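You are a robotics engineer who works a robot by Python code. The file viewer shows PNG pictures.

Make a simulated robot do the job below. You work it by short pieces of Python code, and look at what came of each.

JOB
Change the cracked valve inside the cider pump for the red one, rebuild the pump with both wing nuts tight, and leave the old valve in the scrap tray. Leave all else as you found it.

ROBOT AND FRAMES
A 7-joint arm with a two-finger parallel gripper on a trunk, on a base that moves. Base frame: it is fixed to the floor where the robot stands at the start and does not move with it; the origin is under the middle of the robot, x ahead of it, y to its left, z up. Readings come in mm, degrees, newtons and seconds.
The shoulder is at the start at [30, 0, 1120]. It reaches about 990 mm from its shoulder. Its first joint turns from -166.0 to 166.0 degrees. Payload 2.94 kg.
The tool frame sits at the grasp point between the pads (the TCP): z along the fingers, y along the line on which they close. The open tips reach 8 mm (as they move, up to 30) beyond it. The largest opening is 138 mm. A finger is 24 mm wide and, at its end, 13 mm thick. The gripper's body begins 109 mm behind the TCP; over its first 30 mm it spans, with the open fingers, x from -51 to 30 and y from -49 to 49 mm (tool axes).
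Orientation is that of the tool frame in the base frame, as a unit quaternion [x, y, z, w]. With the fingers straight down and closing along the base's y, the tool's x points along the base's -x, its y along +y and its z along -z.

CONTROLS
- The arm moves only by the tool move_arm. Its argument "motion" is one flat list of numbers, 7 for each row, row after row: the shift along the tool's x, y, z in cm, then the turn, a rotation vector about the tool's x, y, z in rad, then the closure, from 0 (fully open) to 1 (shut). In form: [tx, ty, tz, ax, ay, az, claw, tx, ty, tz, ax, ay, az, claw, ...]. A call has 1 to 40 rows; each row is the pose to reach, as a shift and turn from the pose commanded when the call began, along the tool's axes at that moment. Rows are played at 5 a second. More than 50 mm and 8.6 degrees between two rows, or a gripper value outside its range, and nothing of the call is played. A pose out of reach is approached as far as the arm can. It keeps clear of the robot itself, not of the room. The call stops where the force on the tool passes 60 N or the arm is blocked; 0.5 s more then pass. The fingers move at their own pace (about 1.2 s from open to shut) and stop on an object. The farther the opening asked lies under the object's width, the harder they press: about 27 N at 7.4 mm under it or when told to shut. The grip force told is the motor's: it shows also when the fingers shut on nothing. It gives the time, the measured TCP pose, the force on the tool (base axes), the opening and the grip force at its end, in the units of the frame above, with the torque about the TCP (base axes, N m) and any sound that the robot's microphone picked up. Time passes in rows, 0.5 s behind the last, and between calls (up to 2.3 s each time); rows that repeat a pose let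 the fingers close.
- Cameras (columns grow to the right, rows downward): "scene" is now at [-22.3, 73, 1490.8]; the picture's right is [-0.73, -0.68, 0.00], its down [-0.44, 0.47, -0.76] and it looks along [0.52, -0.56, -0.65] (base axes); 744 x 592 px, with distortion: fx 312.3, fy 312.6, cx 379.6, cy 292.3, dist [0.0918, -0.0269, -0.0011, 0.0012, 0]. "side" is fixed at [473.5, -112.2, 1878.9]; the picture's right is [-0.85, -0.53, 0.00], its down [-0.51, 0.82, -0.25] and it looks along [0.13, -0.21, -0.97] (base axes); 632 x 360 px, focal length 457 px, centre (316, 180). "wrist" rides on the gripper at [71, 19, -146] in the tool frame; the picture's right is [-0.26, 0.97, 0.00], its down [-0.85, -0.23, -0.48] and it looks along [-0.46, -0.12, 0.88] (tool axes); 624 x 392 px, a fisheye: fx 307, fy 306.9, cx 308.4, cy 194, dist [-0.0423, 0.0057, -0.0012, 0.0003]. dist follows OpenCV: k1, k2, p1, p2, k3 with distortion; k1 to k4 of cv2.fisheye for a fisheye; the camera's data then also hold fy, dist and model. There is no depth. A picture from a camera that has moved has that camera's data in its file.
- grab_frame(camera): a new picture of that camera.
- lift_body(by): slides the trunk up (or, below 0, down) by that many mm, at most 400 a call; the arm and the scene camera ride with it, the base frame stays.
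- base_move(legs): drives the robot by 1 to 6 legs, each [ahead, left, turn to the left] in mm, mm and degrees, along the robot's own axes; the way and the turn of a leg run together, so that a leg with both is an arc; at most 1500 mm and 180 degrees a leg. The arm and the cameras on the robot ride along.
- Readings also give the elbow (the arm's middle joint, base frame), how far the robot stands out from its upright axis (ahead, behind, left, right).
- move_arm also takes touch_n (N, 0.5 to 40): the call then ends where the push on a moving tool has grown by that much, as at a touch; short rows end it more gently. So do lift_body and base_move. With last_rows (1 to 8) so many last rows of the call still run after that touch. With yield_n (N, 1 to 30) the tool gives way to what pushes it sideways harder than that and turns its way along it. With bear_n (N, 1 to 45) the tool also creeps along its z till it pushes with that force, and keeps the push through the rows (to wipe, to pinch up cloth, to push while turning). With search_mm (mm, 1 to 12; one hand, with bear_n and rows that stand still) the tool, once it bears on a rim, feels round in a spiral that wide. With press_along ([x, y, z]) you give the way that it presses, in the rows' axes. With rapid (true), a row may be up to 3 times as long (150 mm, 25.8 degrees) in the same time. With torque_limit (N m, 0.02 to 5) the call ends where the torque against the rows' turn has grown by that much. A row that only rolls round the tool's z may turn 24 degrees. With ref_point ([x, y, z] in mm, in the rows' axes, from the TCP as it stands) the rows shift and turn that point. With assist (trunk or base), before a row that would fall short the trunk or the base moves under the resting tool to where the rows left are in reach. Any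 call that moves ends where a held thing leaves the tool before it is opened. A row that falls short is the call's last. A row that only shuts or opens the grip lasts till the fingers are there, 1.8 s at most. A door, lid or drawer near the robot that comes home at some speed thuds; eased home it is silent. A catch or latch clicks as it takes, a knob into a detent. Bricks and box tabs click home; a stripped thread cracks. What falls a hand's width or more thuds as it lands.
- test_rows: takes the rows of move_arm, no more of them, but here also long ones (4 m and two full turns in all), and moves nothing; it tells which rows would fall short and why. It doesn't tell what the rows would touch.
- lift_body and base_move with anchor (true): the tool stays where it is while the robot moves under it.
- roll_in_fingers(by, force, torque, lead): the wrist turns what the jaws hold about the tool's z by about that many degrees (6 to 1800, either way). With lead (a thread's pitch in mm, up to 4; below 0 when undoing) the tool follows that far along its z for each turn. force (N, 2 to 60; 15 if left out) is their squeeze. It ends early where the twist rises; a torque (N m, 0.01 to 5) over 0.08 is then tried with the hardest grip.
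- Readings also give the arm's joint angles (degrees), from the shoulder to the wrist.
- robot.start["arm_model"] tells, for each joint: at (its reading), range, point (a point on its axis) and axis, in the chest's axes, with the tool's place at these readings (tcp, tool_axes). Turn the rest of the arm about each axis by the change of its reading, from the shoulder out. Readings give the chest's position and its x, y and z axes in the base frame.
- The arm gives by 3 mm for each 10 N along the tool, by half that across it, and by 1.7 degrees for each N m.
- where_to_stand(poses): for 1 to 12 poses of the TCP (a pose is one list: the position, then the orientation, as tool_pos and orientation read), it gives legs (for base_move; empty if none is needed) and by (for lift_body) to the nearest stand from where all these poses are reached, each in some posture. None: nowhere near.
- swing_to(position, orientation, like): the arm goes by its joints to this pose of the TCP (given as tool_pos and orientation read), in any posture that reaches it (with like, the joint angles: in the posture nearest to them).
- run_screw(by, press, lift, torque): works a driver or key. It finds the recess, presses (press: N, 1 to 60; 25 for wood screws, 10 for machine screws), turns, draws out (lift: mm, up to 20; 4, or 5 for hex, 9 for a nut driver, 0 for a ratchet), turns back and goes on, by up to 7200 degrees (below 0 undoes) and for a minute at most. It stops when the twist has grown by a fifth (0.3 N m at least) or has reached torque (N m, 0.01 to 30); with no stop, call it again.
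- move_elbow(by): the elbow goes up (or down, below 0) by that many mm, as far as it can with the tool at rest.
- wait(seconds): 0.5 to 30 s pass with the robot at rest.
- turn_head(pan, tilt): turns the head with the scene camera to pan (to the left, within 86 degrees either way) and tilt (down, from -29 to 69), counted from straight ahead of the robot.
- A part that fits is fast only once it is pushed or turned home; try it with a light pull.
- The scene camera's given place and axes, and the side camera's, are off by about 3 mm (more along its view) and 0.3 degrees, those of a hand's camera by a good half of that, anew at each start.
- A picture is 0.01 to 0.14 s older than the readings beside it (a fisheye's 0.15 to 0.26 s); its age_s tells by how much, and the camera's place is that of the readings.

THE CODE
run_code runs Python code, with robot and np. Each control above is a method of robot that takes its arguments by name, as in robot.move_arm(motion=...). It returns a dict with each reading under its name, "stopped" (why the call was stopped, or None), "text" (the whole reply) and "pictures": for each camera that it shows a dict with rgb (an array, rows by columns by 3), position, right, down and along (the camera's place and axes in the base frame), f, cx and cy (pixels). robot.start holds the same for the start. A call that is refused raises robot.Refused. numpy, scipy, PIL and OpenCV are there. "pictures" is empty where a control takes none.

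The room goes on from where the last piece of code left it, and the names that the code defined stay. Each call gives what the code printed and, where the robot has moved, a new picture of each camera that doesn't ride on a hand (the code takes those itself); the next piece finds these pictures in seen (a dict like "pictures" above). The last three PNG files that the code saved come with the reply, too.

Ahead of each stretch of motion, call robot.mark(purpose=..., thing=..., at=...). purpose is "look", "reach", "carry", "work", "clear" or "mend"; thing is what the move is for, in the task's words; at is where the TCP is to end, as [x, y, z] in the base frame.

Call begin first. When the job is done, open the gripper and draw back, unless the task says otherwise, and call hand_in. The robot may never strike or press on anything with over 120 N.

Request:
begin()

```text
The code runs in /workdir/runs/start0.
time_s: 0.0
tool_pos: [126.7, -431.7, 1036.0]
orientation: [0.001, 1.0, 0.0, 0.0]
contact_force: [-0.7, 0.5, -0.2]
torque: [0.01, 0.02, -0.03]
gripper_width: 137.9
grasp_force: 0.1
joint angles: [33.4, 22.4, -54.1, 106.3, 20.5, 61.7, -95.3]
elbow: [144.2, -109.4, 1443.4]
trunk travel left (down, up): [-340.0, 113.0]
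robot x, y, heading: [-1.0, -0.5, 0.1]
stands out: [283.0, 283.0, 283.0, 525.0]
chest position: [-0.4, -0.3, 1120.9]
chest axes: [[1.0, 0.0, 0.0], [0.0, 1.0, 0.0], [0.0, 0.0, 1.0]]
head pan, tilt: [-47.1, 40.5]
at 0 s; pictures: scene, side
```

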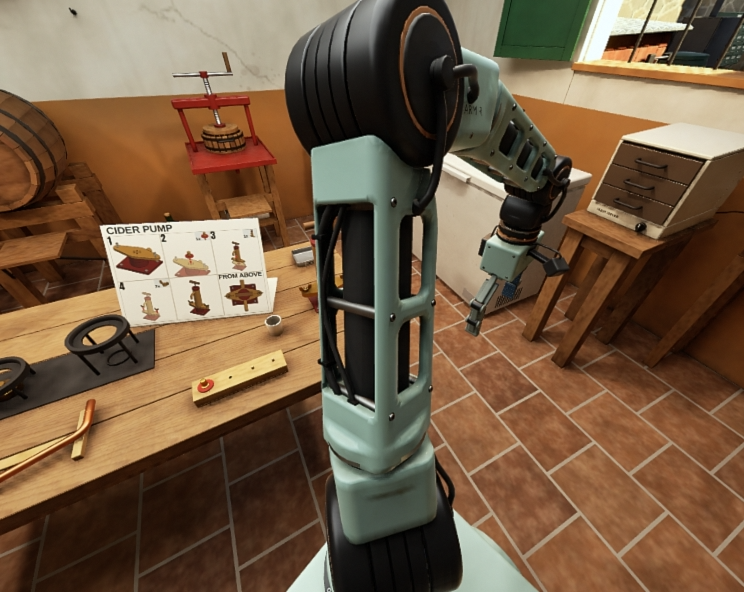

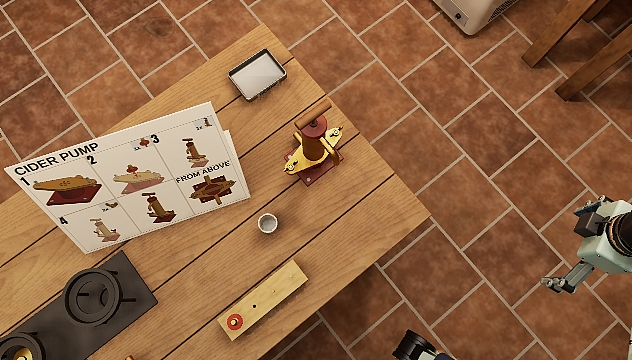

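```python
import numpy as np, cv2
from PIL import Image
print(robot.start.keys())
print(robot.start['arm_model'])
for k,v in robot.start['pictures'].items():
    print(k,{a:b for a,b in v.items() if a!='rgb'})
def crop(p,box,s,name):
    im=Image.fromarray(p['rgb'] if isinstance(p,dict) else p).crop(box)
    im=im.resize((int(im.width*s),int(im.height*s)),Image.BICUBIC); im.save(name)
P0=robot.start['pictures']
crop(P0['scene'],(90,200,330,340),5,'a.png')
crop(P0['side'],(0,90,260,260),5,'b.png')
crop(P0['side'],(210,30,370,200),6,'c.png')
```

```text
dict_keys(['stopped', 'text', 'time_s', 'tool_pos', 'orientation', 'contact_force', 'torque', 'gripper_width', 'grasp_force', 'joint angles', 'elbow', 'trunk travel left (down, up)', 'robot x, y, heading', 'stands out', 'chest position', 'chest axes', 'head pan, tilt', 'pictures', 'arm_model'])
{'at': [33.42, 22.37, -54.11, 106.3, 20.46, 61.74, -95.35], 'range': [[-164.0, 164.0], [-84.0, 118.0], [-147.0, 147.0], [2.0, 147.0], [-164.0, 164.0], [-115.0, 115.0], [-172.0, 172.0]], 'point': [[30.0, 0.0, -140.0], [30.0, 0.0, 0.0], [64.3, -22.7, 99.9], [144.6, -108.8, 325.3], [145.8, -223.3, 300.4], [126.0, -431.9, 187.7], [125.9, -431.9, 117.7]], 'axis': [[0.0, 0.0, -1.0], [0.5507, 0.8347, 0.0], [0.3177, -0.2097, 0.9247], [0.9482, 0.0767, -0.3084], [-0.0832, -0.8767, -0.4738], [0.9956, -0.0941, -0.0006], [-0.0006, 0.0004, -1.0]], 'slides': [False, False, False, False, False, False, False], 'tcp': [125.8, -431.8, -84.3], 'tool_axes': [[-1.0, 0.0009, 0.0006], [0.0009, 1.0, 0.0004], [-0.0006, 0.0004, -1.0]]}
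scene {'position': array([ -22.3,   73. , 1490.8]), 'right': array([-0.732 , -0.6813,  0.    ]), 'down': array([-0.4422,  0.475 , -0.7608]), 'along': array([ 0.5184, -0.5569, -0.6489]), 'f': 312.3, 'cx': 379.6, 'cy': 292.3, 'fy': 312.6, 'dist': array([ 0.0918, -0.0269, -0.0011,  0.0012,  0.    ]), 'model': 'radial', 'age_s': 0.041}
wrist {'position': array([  56. , -411.7, 1180.7]), 'right': array([2.624e-01, 9.649e-01, 7.000e-04]), 'down': array([ 0.8491, -0.2312,  0.4751]), 'along': array([ 0.4586, -0.1241, -0.8799]), 'f': 307.0, 'cx': 308.4, 'cy': 194.0, 'fy': 306.9, 'dist': array([-0.0423,  0.0057, -0.0012,  0.0003]), 'model': 'fisheye', 'age_s': 0.196}
side {'position': array([ 473.5, -112.2, 1878.9]), 'right': array([-0.849 , -0.5285,  0.    ]), 'down': array([-0.5117,  0.8221, -0.2497]), 'along': array([ 0.1319, -0.212 , -0.9683]), 'f': 456.6, 'cx': 316.0, 'cy': 180.0, 'age_s': 0.085}
at 0 s; pictures: a.png, b.png, c.png
```

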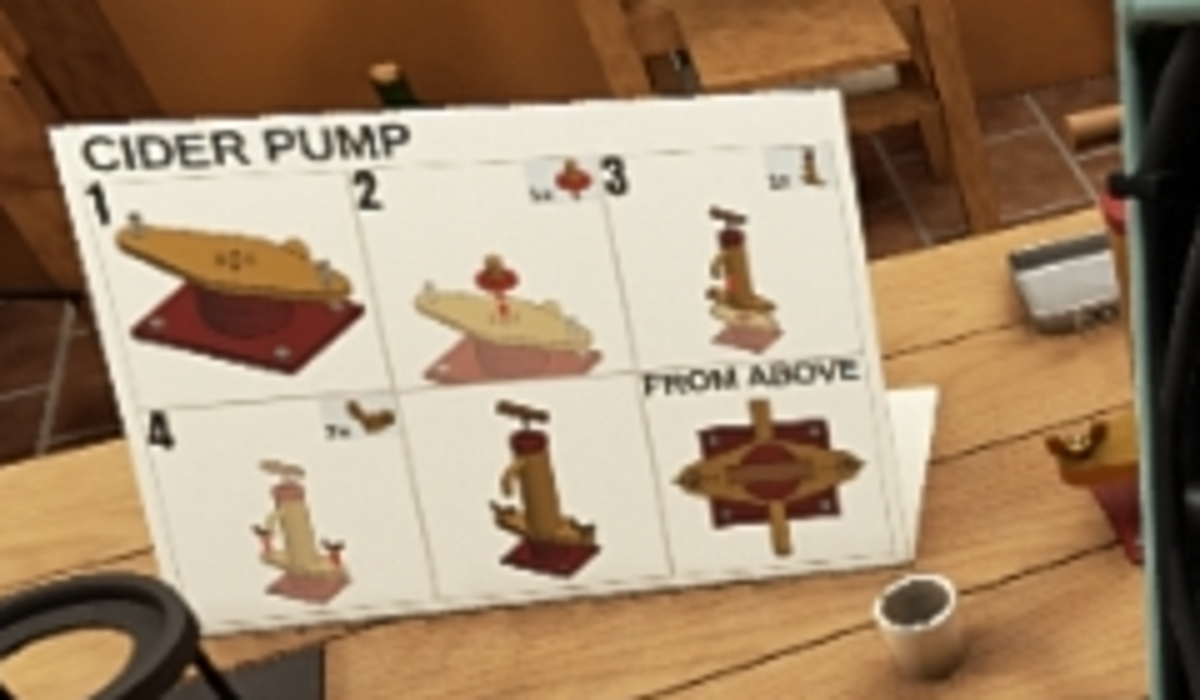

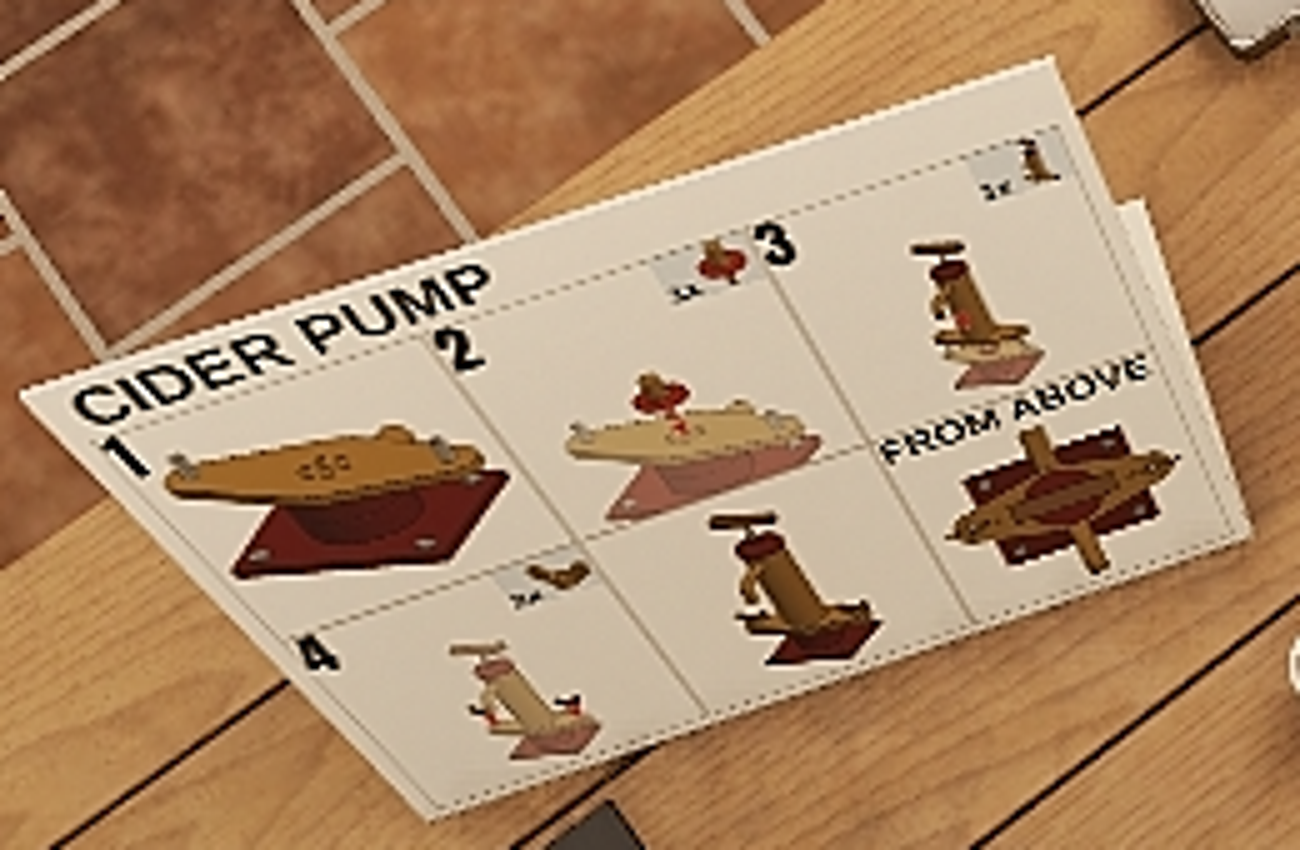

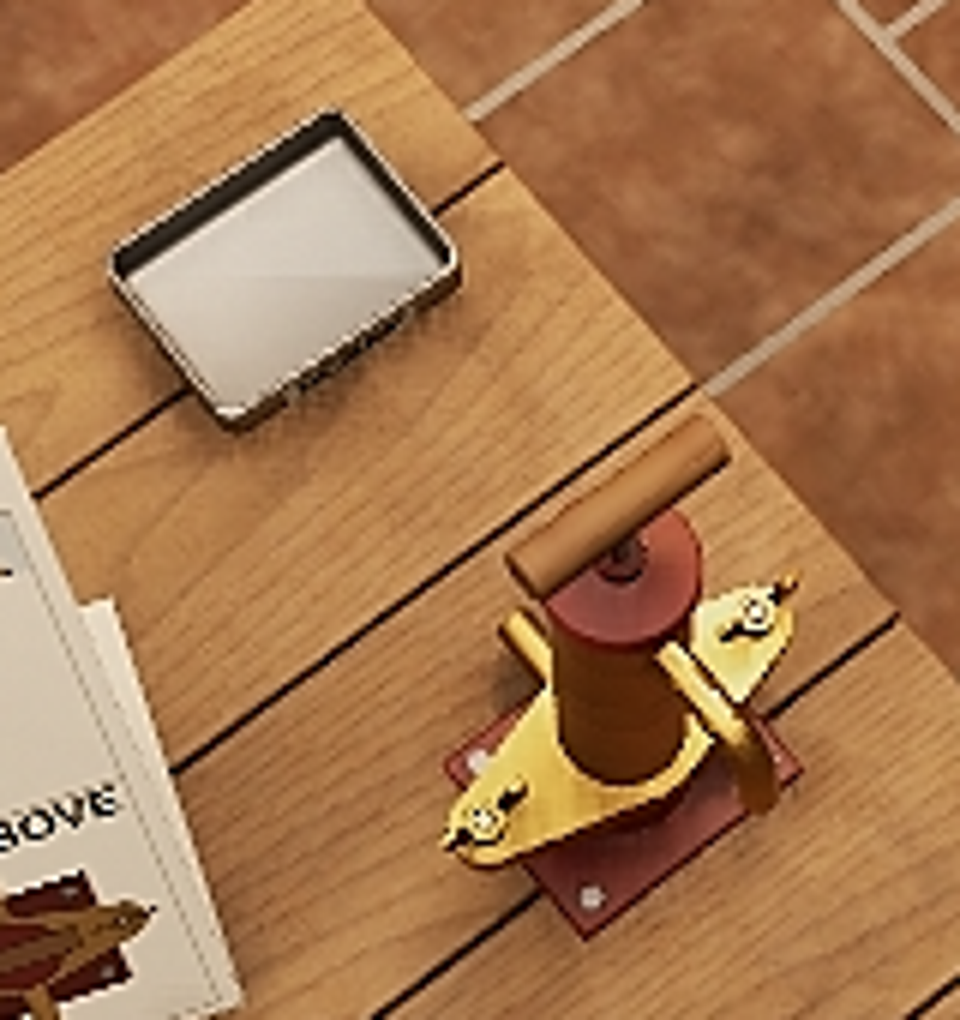

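```python
from scipy.spatial.transform import Rotation as Rot
def ray(p,u,v):
    K=np.array([[p['f'],0,p['cx']],[0,p.get('fy',p['f']),p['cy']],[0,0,1.]])
    pt=np.array([[[u,v]]],float)
    m=p.get('model')
    if m=='fisheye': x,y=cv2.fisheye.undistortPoints(pt,K,np.array(p['dist'],float))[0,0]
    elif m=='radial': x,y=cv2.undistortPointsIter(pt,K,np.array(p['dist'],float),None,None,(3,100,1e-9))[0,0]
    else: x,y=(u-p['cx'])/p['f'],(v-p['cy'])/p['f']
    d=np.array(p['right'])*x+np.array(p['down'])*y+np.array(p['along'])
    return np.array(p['position'],float),d/np.linalg.norm(d)
def proj(p,X):
    X=np.atleast_2d(np.array(X,float))-p['position']
    c=np.stack([X@p['right'],X@p['down'],X@p['along']],1)
    K=np.array([[p['f'],0,p['cx']],[0,p.get('fy',p['f']),p['cy']],[0,0,1.]])
    m=p.get('model')
    if m=='fisheye': o=cv2.fisheye.projectPoints(c[None],np.zeros(3),np.zeros(3),K,np.array(p['dist'],float))[0][0]
    elif m=='radial': o=cv2.projectPoints(c,np.zeros(3),np.zeros(3),K,np.array(p['dist'],float))[0][:,0]
    else: o=c[:,:2]/c[:,2:]*p['f']+[p['cx'],p['cy']]
    return o
def onz(p,u,v,z):
    o,d=ray(p,u,v); return o+d*(z-o[2])/d[2]
def tri(*obs):
    A=np.zeros((3,3));b=np.zeros(3);R=[]
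    for p,u,v in obs:
        o,d=ray(p,u,v);M=np.eye(3)-np.outer(d,d);A+=M;b+=M@o;R.append((o,d))
    X=np.linalg.solve(A,b)
    return X.round(1),[round(float(np.linalg.norm(np.cross(X-o,d))),1) for o,d in R]
np.set_printoptions(suppress=True,precision=2,linewidth=160)
sc,sd=P0['scene'],P0['side']
print('valve',tri((sc,205.5,384),(sd,234.5,321.5)))
print('cup',tri((sc,273.3,320),(sd,267.5,222.5)))
print('strip corner',tri((sc,283,349.5),(sd,292,260.5)))
print('card tr',tri((sc,258,218),(sd,210.5,101.5)))
print('card tl',tri((sc,99.5,225.5),(sd,4,168)))
print('nut',tri((sc,305,288),(sd,290.5,166.5)))
crop(sc,(170,330,310,420),8,'a.png')
crop(sd,(200,200,330,350),7,'b.png')
Image.fromarray(P0['wrist']['rgb']).resize((1248,784)).save('c.png')
```

```text
valve (array([602.2,  30.3, 804.6]), [1.7, 1.7])
cup (array([ 660.5, -196.3,  817.6]), [0.9, 0.9])
strip corner (array([ 565.1, -156.6,  794.3]), [2.5, 2.5])
card tr (array([ 854.1, -323. , 1032.9]), [0.7, 0.7])
card tl (array([1112.2,    3.3, 1033.8]), [3.5, 3.5])
nut (array([ 683. , -333.5,  845.8]), [1.1, 1.1])
at 0 s; pictures: a.png, b.png, c.png
```

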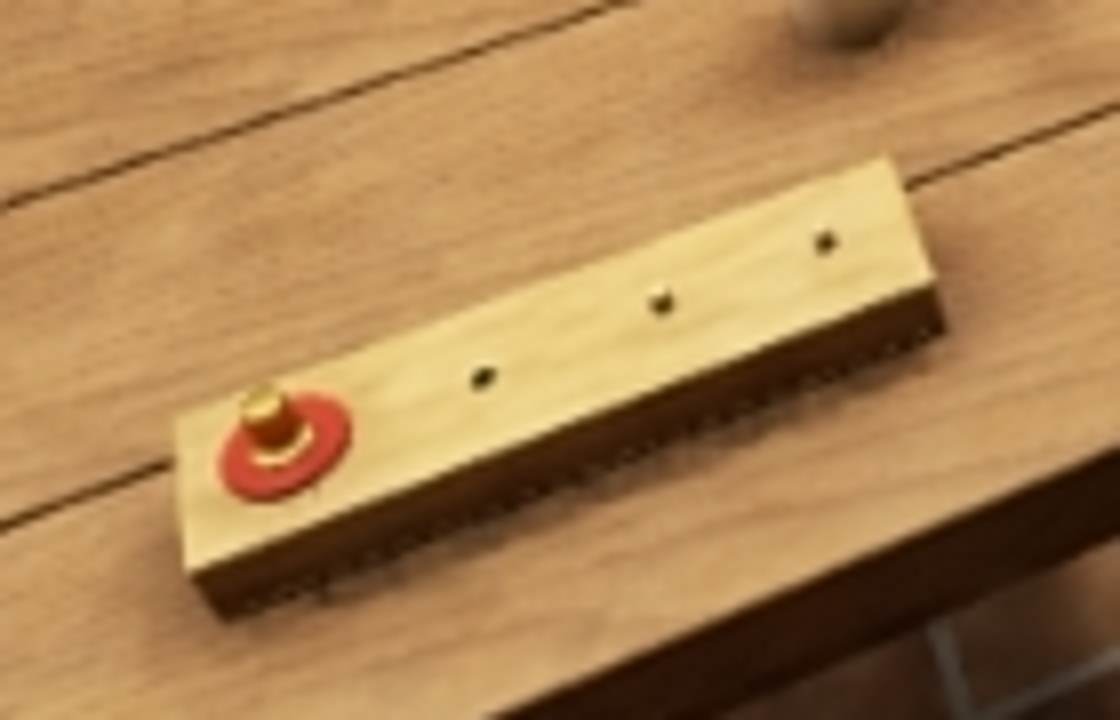

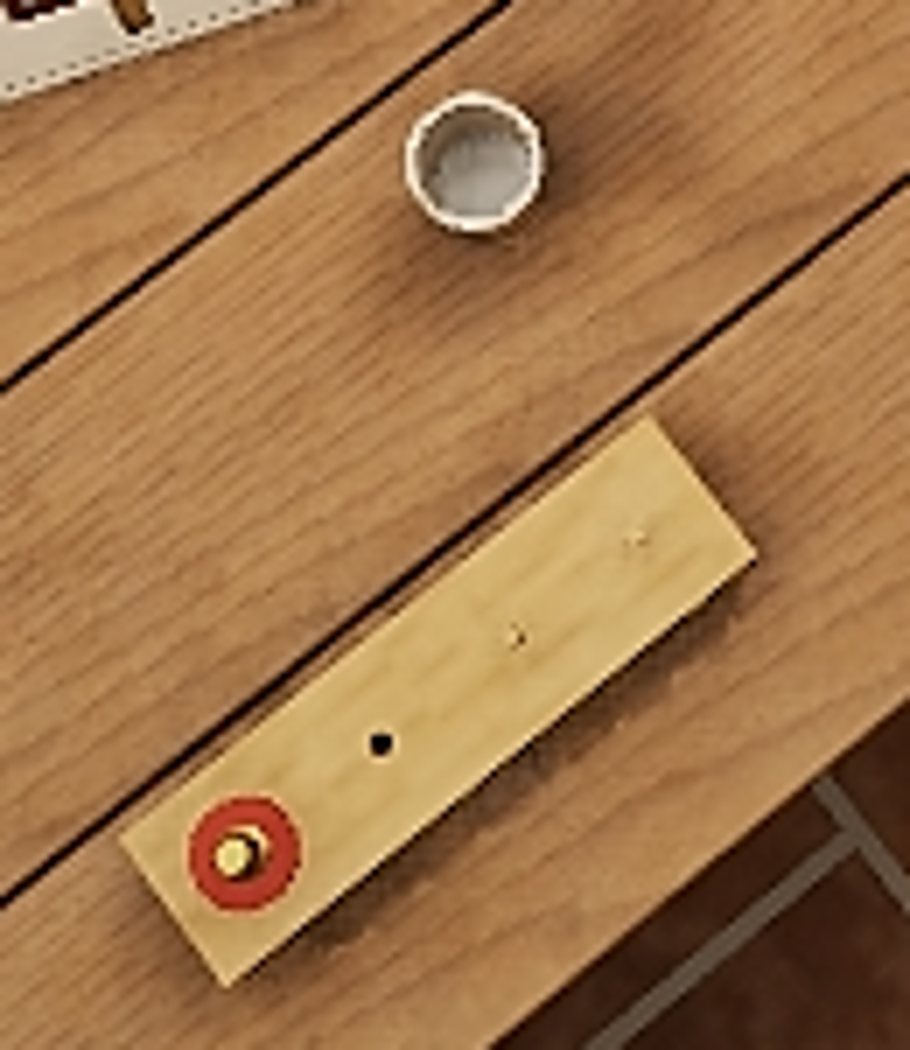

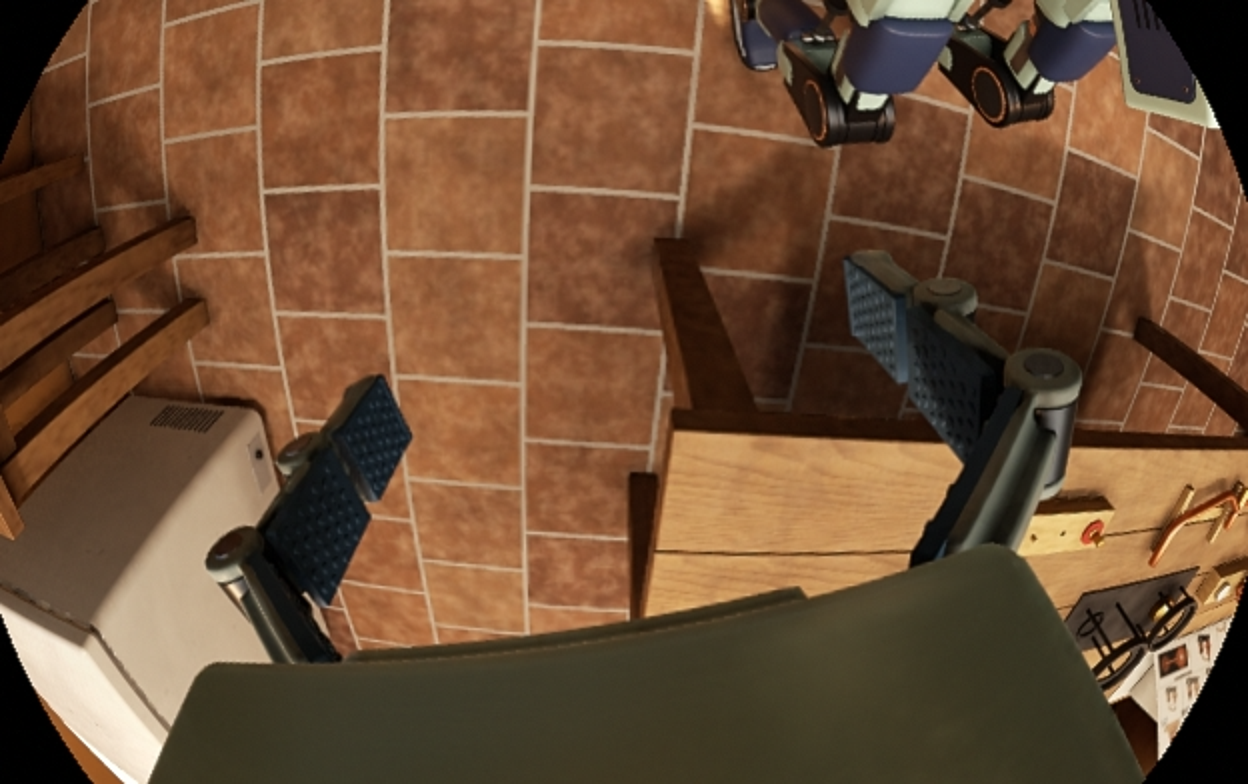

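```python
def s8(x,y): return (sc,170+x/8-0.5,330+y/8-0.5)
def s7(x,y): return (sd,200+x/7-0.5,200+y/7-0.5)
def s6(x,y): return (sd,210+x/6-0.5,30+y/6-0.5)
for n,a,b in [('c1',(886,155),(648,414)),('c2',(936,280),(757,552)),('c3',(188,572),(228,988)),('c4',(175,420),(120,842)),('hole',(484,377),(380,744)),('peg1',(661,295),(514,637)),('peg2',(825,234),(636,540)),('knob',(264,402),(234,857)),('disc',(286,447),(245,853))]:
    print(n,tri(s8(*a),s7(*b)))
for z in (760,770):
    print(z,'table corners',onz(sd,431,215,z),onz(sd,262,23,z),onz(sd,257,359,z), onz(sc,0,520,z),onz(sc,320,381,z))
    print('plate',[onz(*s6(*q),z+5) for q in [(445,770),(585,937),(803,770)]])
    print('tray',[onz(*s6(*q),z+25) for q in [(108,268),(335,108),(463,262),(232,425)]])
print('nuts',onz(*s6(483,822),846),onz(*s6(755,612),846))
for z in (940,960,980,1000,1020,1040): print(z,onz(*s6(622,572),z),onz(*s6(620,505),z))
crop(sc,(270,220,350,340),8,'a.png')
crop(P0['wrist'],(480,220,624,392),6,'b.png')
```

```text
c1 (array([ 568.6, -156. ,  797.1]), [2.0, 2.0])
c2 (array([ 513.5, -137.7,  794. ]), [1.4, 1.4])
c3 (array([584.6,  68.7, 797. ]), [2.3, 2.3])
c4 (array([639.5,  49.9, 797.9]), [2.1, 2.1])
hole (array([585.2, -20.2, 796.8]), [1.8, 1.8])
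peg1 (array([566.1, -72. , 804.5]), [1.8, 1.8])
peg2 (array([ 548.8, -120.1,  804.4]), [0.9, 0.9])
knob (array([602.5,  30.7, 822.9]), [1.9, 1.9])
disc (array([603.2,  31.5, 799.5]), [2.4, 2.4])
760 table corners [ 336.22 -431.85  760.  ] [ 991.15 -660.18  760.  ] [516.53  75.21 760.  ] [634.13 410.4  760.  ] [ 428.7  -176.27  760.  ]
plate [array([ 726.13, -362.07,  765.  ]), array([ 636.66, -331.65,  765.  ]), array([ 596.89, -442.52,  765.  ])]
tray [array([ 972.21, -472.8 ,  785.  ]), array([ 930.92, -590.77,  785.  ]), array([ 841.59, -557.51,  785.  ]), array([ 884.34, -439.78,  785.  ])]
770 table corners [ 337.44 -428.99  770.  ] [ 986.52 -655.28  770.  ] [516.15  73.53 770.  ] [625.15 405.79 770.  ] [ 422.53 -172.86  770.  ]
plate [array([ 723.87, -359.82,  775.  ]), array([ 635.19, -329.68,  775.  ]), array([ 595.78, -439.55,  775.  ])]
tray [array([ 967.65, -469.5 ,  795.  ]), array([ 926.74, -586.39,  795.  ]), array([ 838.23, -553.44,  795.  ]), array([ 880.59, -436.79,  795.  ])]
nuts [ 683.51 -333.86  846.  ] [ 638.35 -465.03  846.  ]
940 [ 672.66 -420.5   940.  ] [ 687.19 -442.38  940.  ]
960 [ 668.41 -413.93  960.  ] [ 682.64 -435.35  960.  ]
980 [ 664.17 -407.37  980.  ] [ 678.09 -428.32  980.  ]
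1000 [ 659.93 -400.8  1000.  ] [ 673.54 -421.28 1000.  ]
1020 [ 655.69 -394.23 1020.  ] [ 668.98 -414.25 1020.  ]
1040 [ 651.44 -387.66 1040.  ] [ 664.43 -407.22 1040.  ]
at 0 s; pictures: a.png, b.png
```

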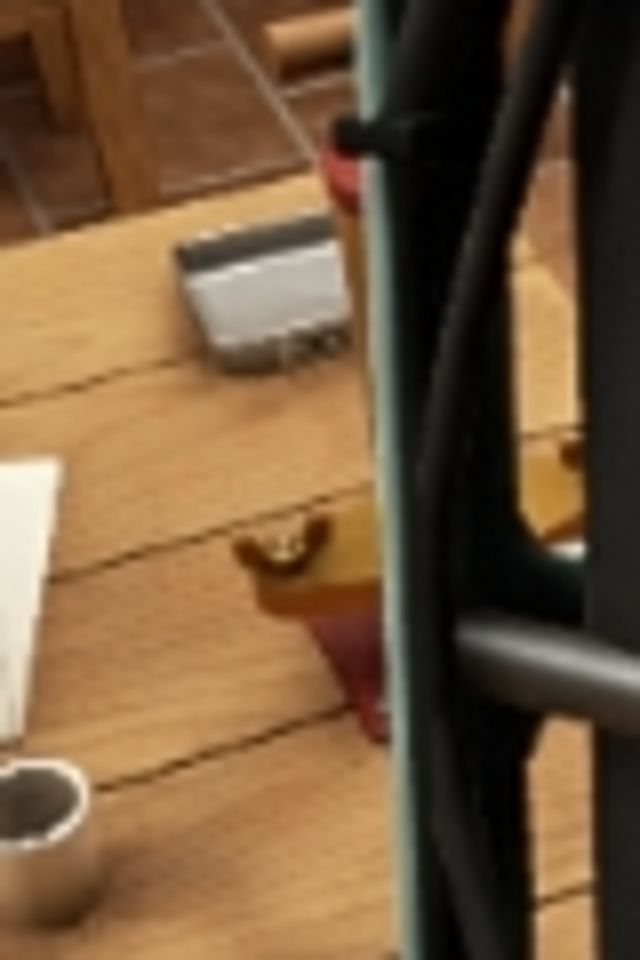

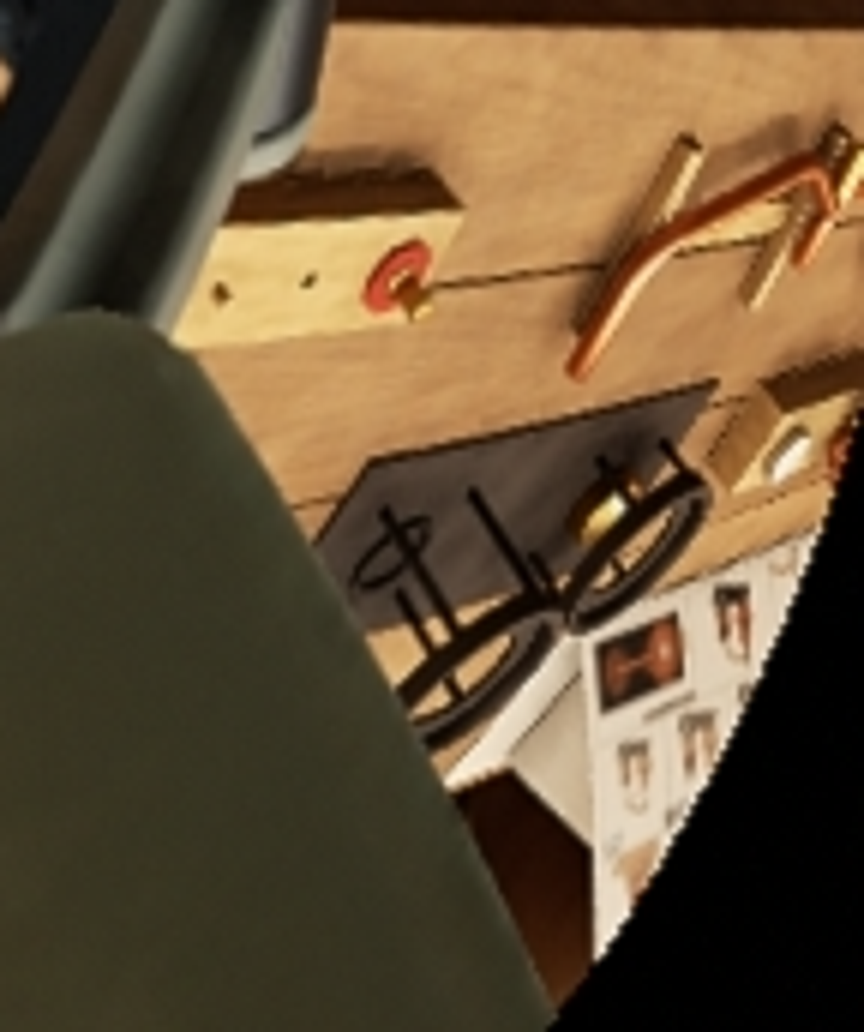

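```python
print('handle end',tri((sc,270+275/8-.5,220+54/8-.5),s6(520,575)))
print('card br',onz(sd,250,197,769),'bl',onz(sd,85.5,254,769),'rear',onz(sd,229,130,769))
def pose(r): return np.array(r['tool_pos'],float),Rot.from_quat(r['orientation'])
p0,R0=pose(robot.start)
def overlay(p,box,s,name,pts=[],lines=[]):
    im=np.array(Image.fromarray(p['rgb']).crop(box).resize((int((box[2]-box[0])*s),int((box[3]-box[1])*s)),Image.BICUBIC))
    f=lambda X:((proj(p,X)+0.5-box[:2])*s)
    for L in lines:
        q=f(L); cv2.polylines(im,[np.round(q*16).astype(np.int32)],False,(0,255,255),1,cv2.LINE_AA,4)
    for X in pts:
        q=f(X)[0]; cv2.circle(im,(int(q[0]*16),int(q[1]*16)),40,(0,255,0),-1,cv2.LINE_AA,4)
    Image.fromarray(im).save(name)
def rect(z,x0,x1,y): return p0+R0.apply([[x0,-y,z],[x1,-y,z],[x1,y,z],[x0,y,z],[x0,-y,z]])
L=[rect(-109,-51,30,49),rect(-139,-51,30,49),rect(-190,-51,30,49),p0+R0.apply([[0,0,0],[0,0,-272]])]
overlay(sc,(440,160,600,350),6,'a.png',[p0,p0+R0.apply([71,19,-146])],L)
overlay(sd,(520,170,632,310),8,'b.png',[p0,p0+R0.apply([71,19,-146])],L)
crop(sc,(440,160,600,350),6,'c.png')
```

```text
handle end (array([ 675.1, -363.8, 1056.8]), [0.3, 0.3])
card br [ 740.95 -231.41  769.  ] bl [998.94  94.68 769.  ] rear [ 885.99 -349.67  769.  ]
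at 0 s; pictures: a.png, b.png, c.png
```

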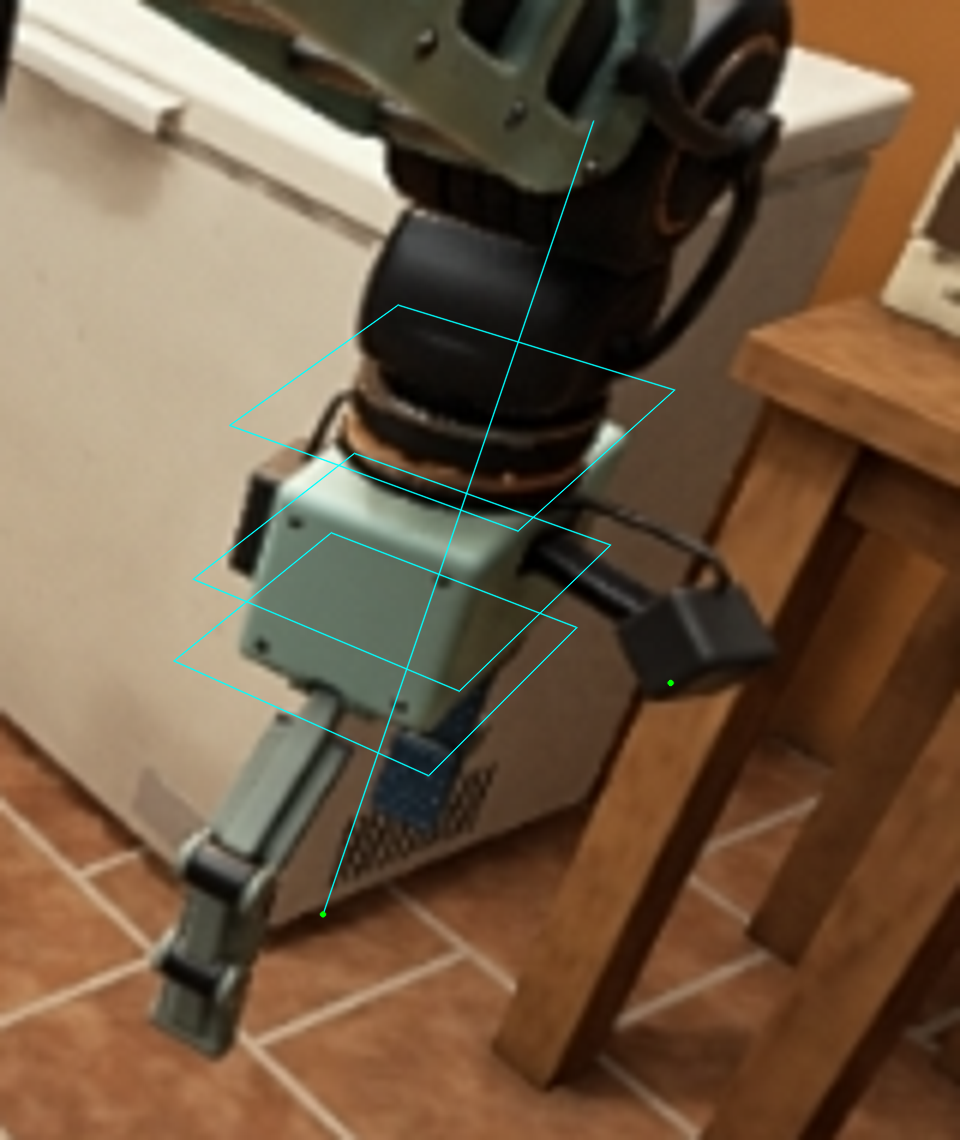

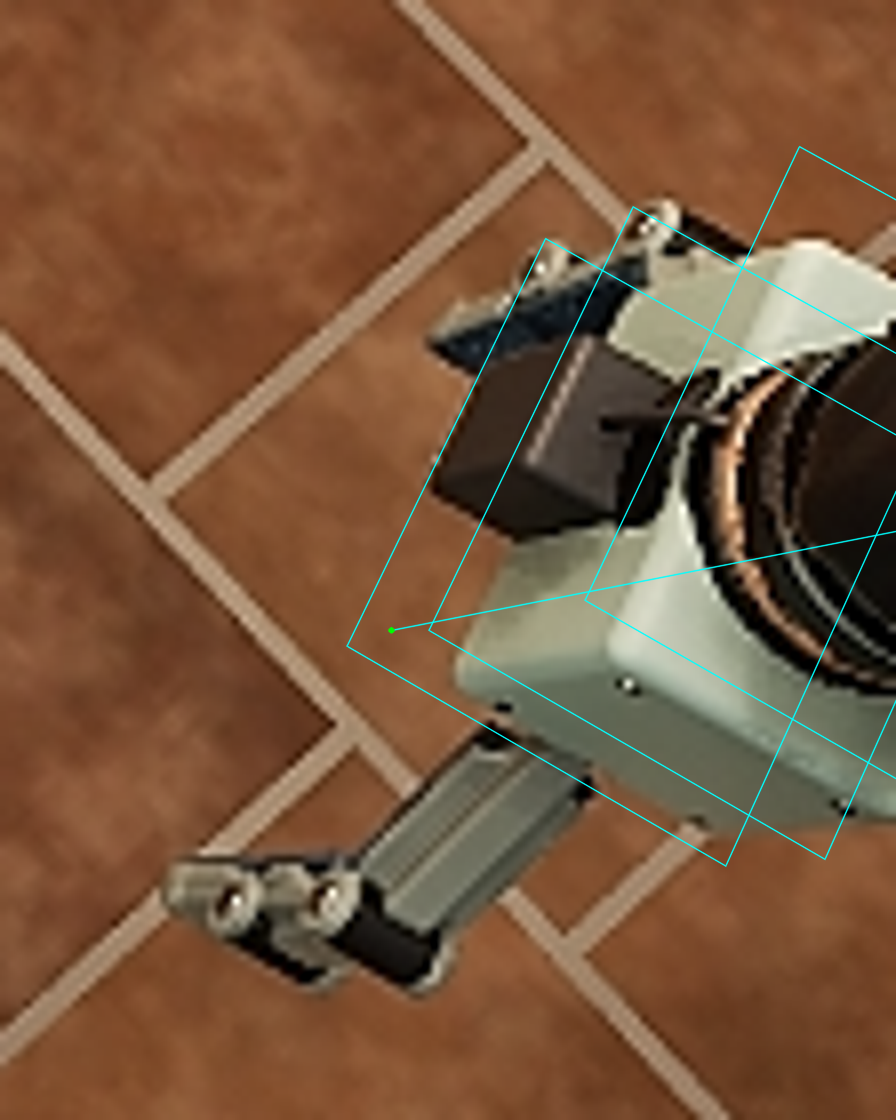

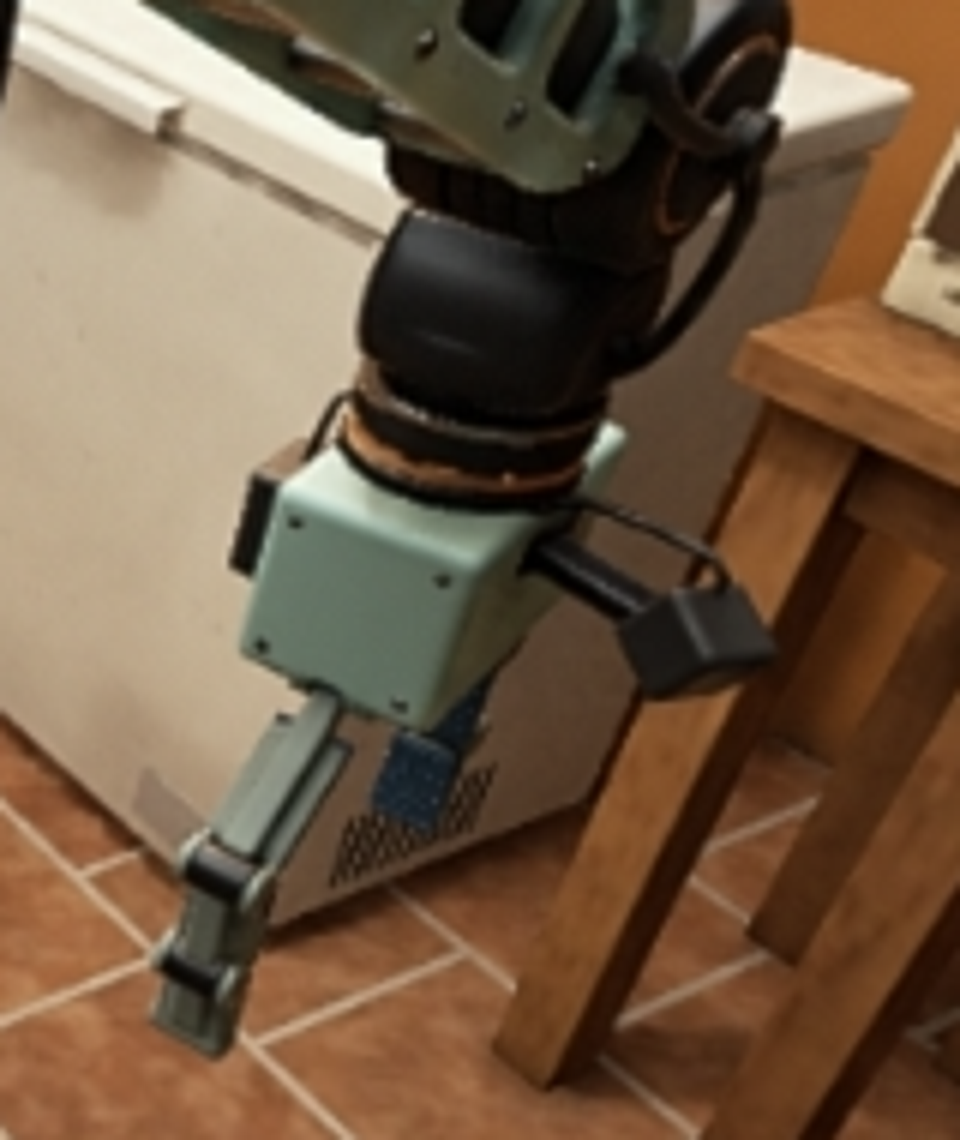

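```python
th=np.radians(-19.3)
U=np.array([np.cos(th),np.sin(th),0]);V=np.array([-np.sin(th),np.cos(th),0]);Z=np.array([0,0,1.])
def W(u,v,z): return u*U+v*V+z*Z
def T(X): X=np.array(X,float); return np.stack([X@U,X@V,X@Z],-1)
print(T([[337,-429,0],[516,73,0],[625,406,0],[661,-399,0]]))
def show(r):
    print({k:r[k] for k in ['stopped','time_s','tool_pos','contact_force','torque','gripper_width','grasp_force','joint angles'] if k in r})
    print('  table frame',T(r['tool_pos']))
robot.mark(purpose='reach',thing='cider pump',at=[95,-565,1036])
r=robot.base_move(legs=[[134,-100,-19.3]])
print(r['text'])
r=robot.turn_head(pan=-8,tilt=45)
print(r['text'])
print(T([*r['robot x, y, heading'][:2],0]))
```

```text
[[ 459.85 -293.51    0.  ]
 [ 462.87  239.44    0.  ]
 [ 455.69  589.75    0.  ]
 [ 755.73 -158.11    0.  ]]
time_s: 1.7
tool_pos: [90.4, -567.9, 1036.3]
orientation: [0.167, 0.986, 0.0, 0.0]
contact_force: [0.3, -0.3, 0.4]
torque: [0.0, 0.02, 0.0]
gripper_width: 137.9
grasp_force: 0.0
joint angles: [33.4, 22.4, -54.1, 106.3, 20.5, 61.8, -95.4]
elbow: [213.8, -270.5, 1446.2]
trunk travel left (down, up): [-340.0, 113.0]
robot x, y, heading: [111.4, -115.9, -19.2]
stands out: [283.0, 283.0, 283.0, 525.0]
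chest position: [113.1, -118.4, 1121.1]
chest axes: [[0.9444, -0.3288, -0.0001], [0.3288, 0.9444, 0.0001], [0.0001, -0.0002, 1.0]]
head pan, tilt: [-47.1, 40.5]
time_s: 3.2
tool_pos: [90.5, -568.2, 1036.3]
orientation: [0.168, 0.986, 0.0, 0.0]
contact_force: [0.4, 0.1, 0.5]
torque: [0.0, 0.02, 0.01]
gripper_width: 137.9
grasp_force: 0.0
joint angles: [33.4, 22.4, -54.1, 106.3, 20.5, 61.7, -95.3]
elbow: [213.8, -270.5, 1446.2]
trunk travel left (down, up): [-340.0, 113.0]
robot x, y, heading: [111.8, -116.4, -19.2]
stands out: [283.0, 283.0, 283.0, 525.0]
chest position: [113.4, -118.8, 1121.1]
chest axes: [[0.9443, -0.3292, 0.0], [0.3292, 0.9443, 0.0], [0.0, 0.0, 1.0]]
head pan, tilt: [-8.0, 44.9]
[143.99 -72.91   0.  ]
at 3 s; pictures: scene, side
```

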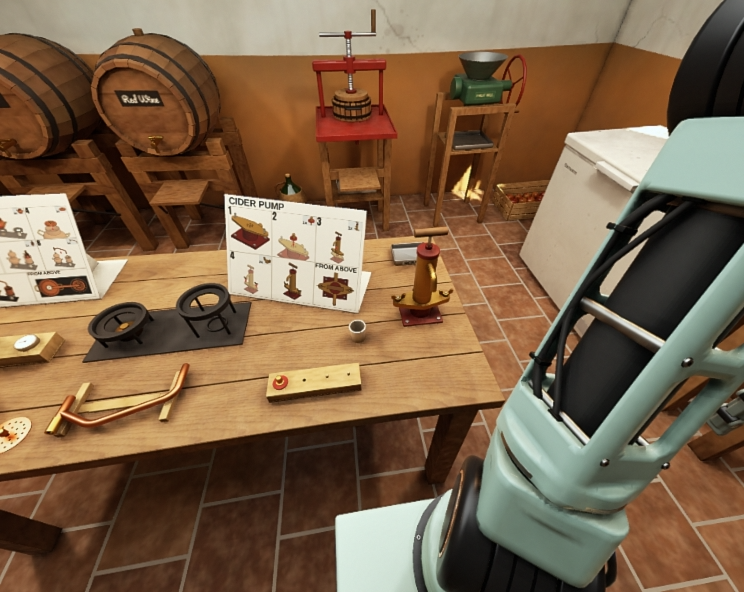

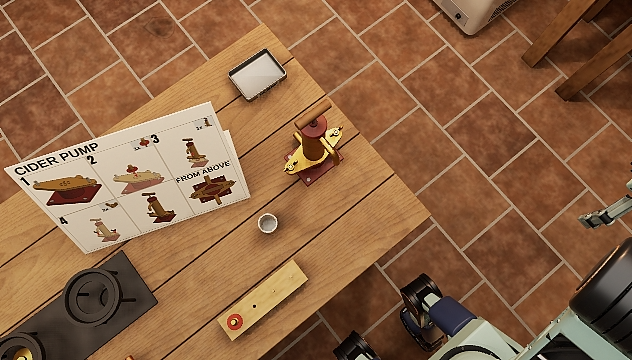

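```python
S1=dict(seen); sc1=S1['scene']; print({a:b for a,b in sc1.items() if a!='rgb'})
crop(sc1,(375,215,475,335),9,'a.png')
crop(S1['side'],(270,90,360,195),10,'b.png')
crop(sc1,(215,185,385,320),7,'c.png')
```

```text
{'position': array([ 153.9,   -2. , 1484.3]), 'right': array([-0.46, -0.89,  0.  ]), 'down': array([-0.63,  0.32, -0.71]), 'along': array([ 0.63, -0.32, -0.71]), 'f': 312.3, 'cx': 379.6, 'cy': 292.3, 'fy': 312.6, 'dist': array([ 0.09, -0.03, -0.  ,  0.  ,  0.  ]), 'model': 'radial', 'age_s': 0.035}
at 3 s; pictures: a.png, b.png, c.png
```

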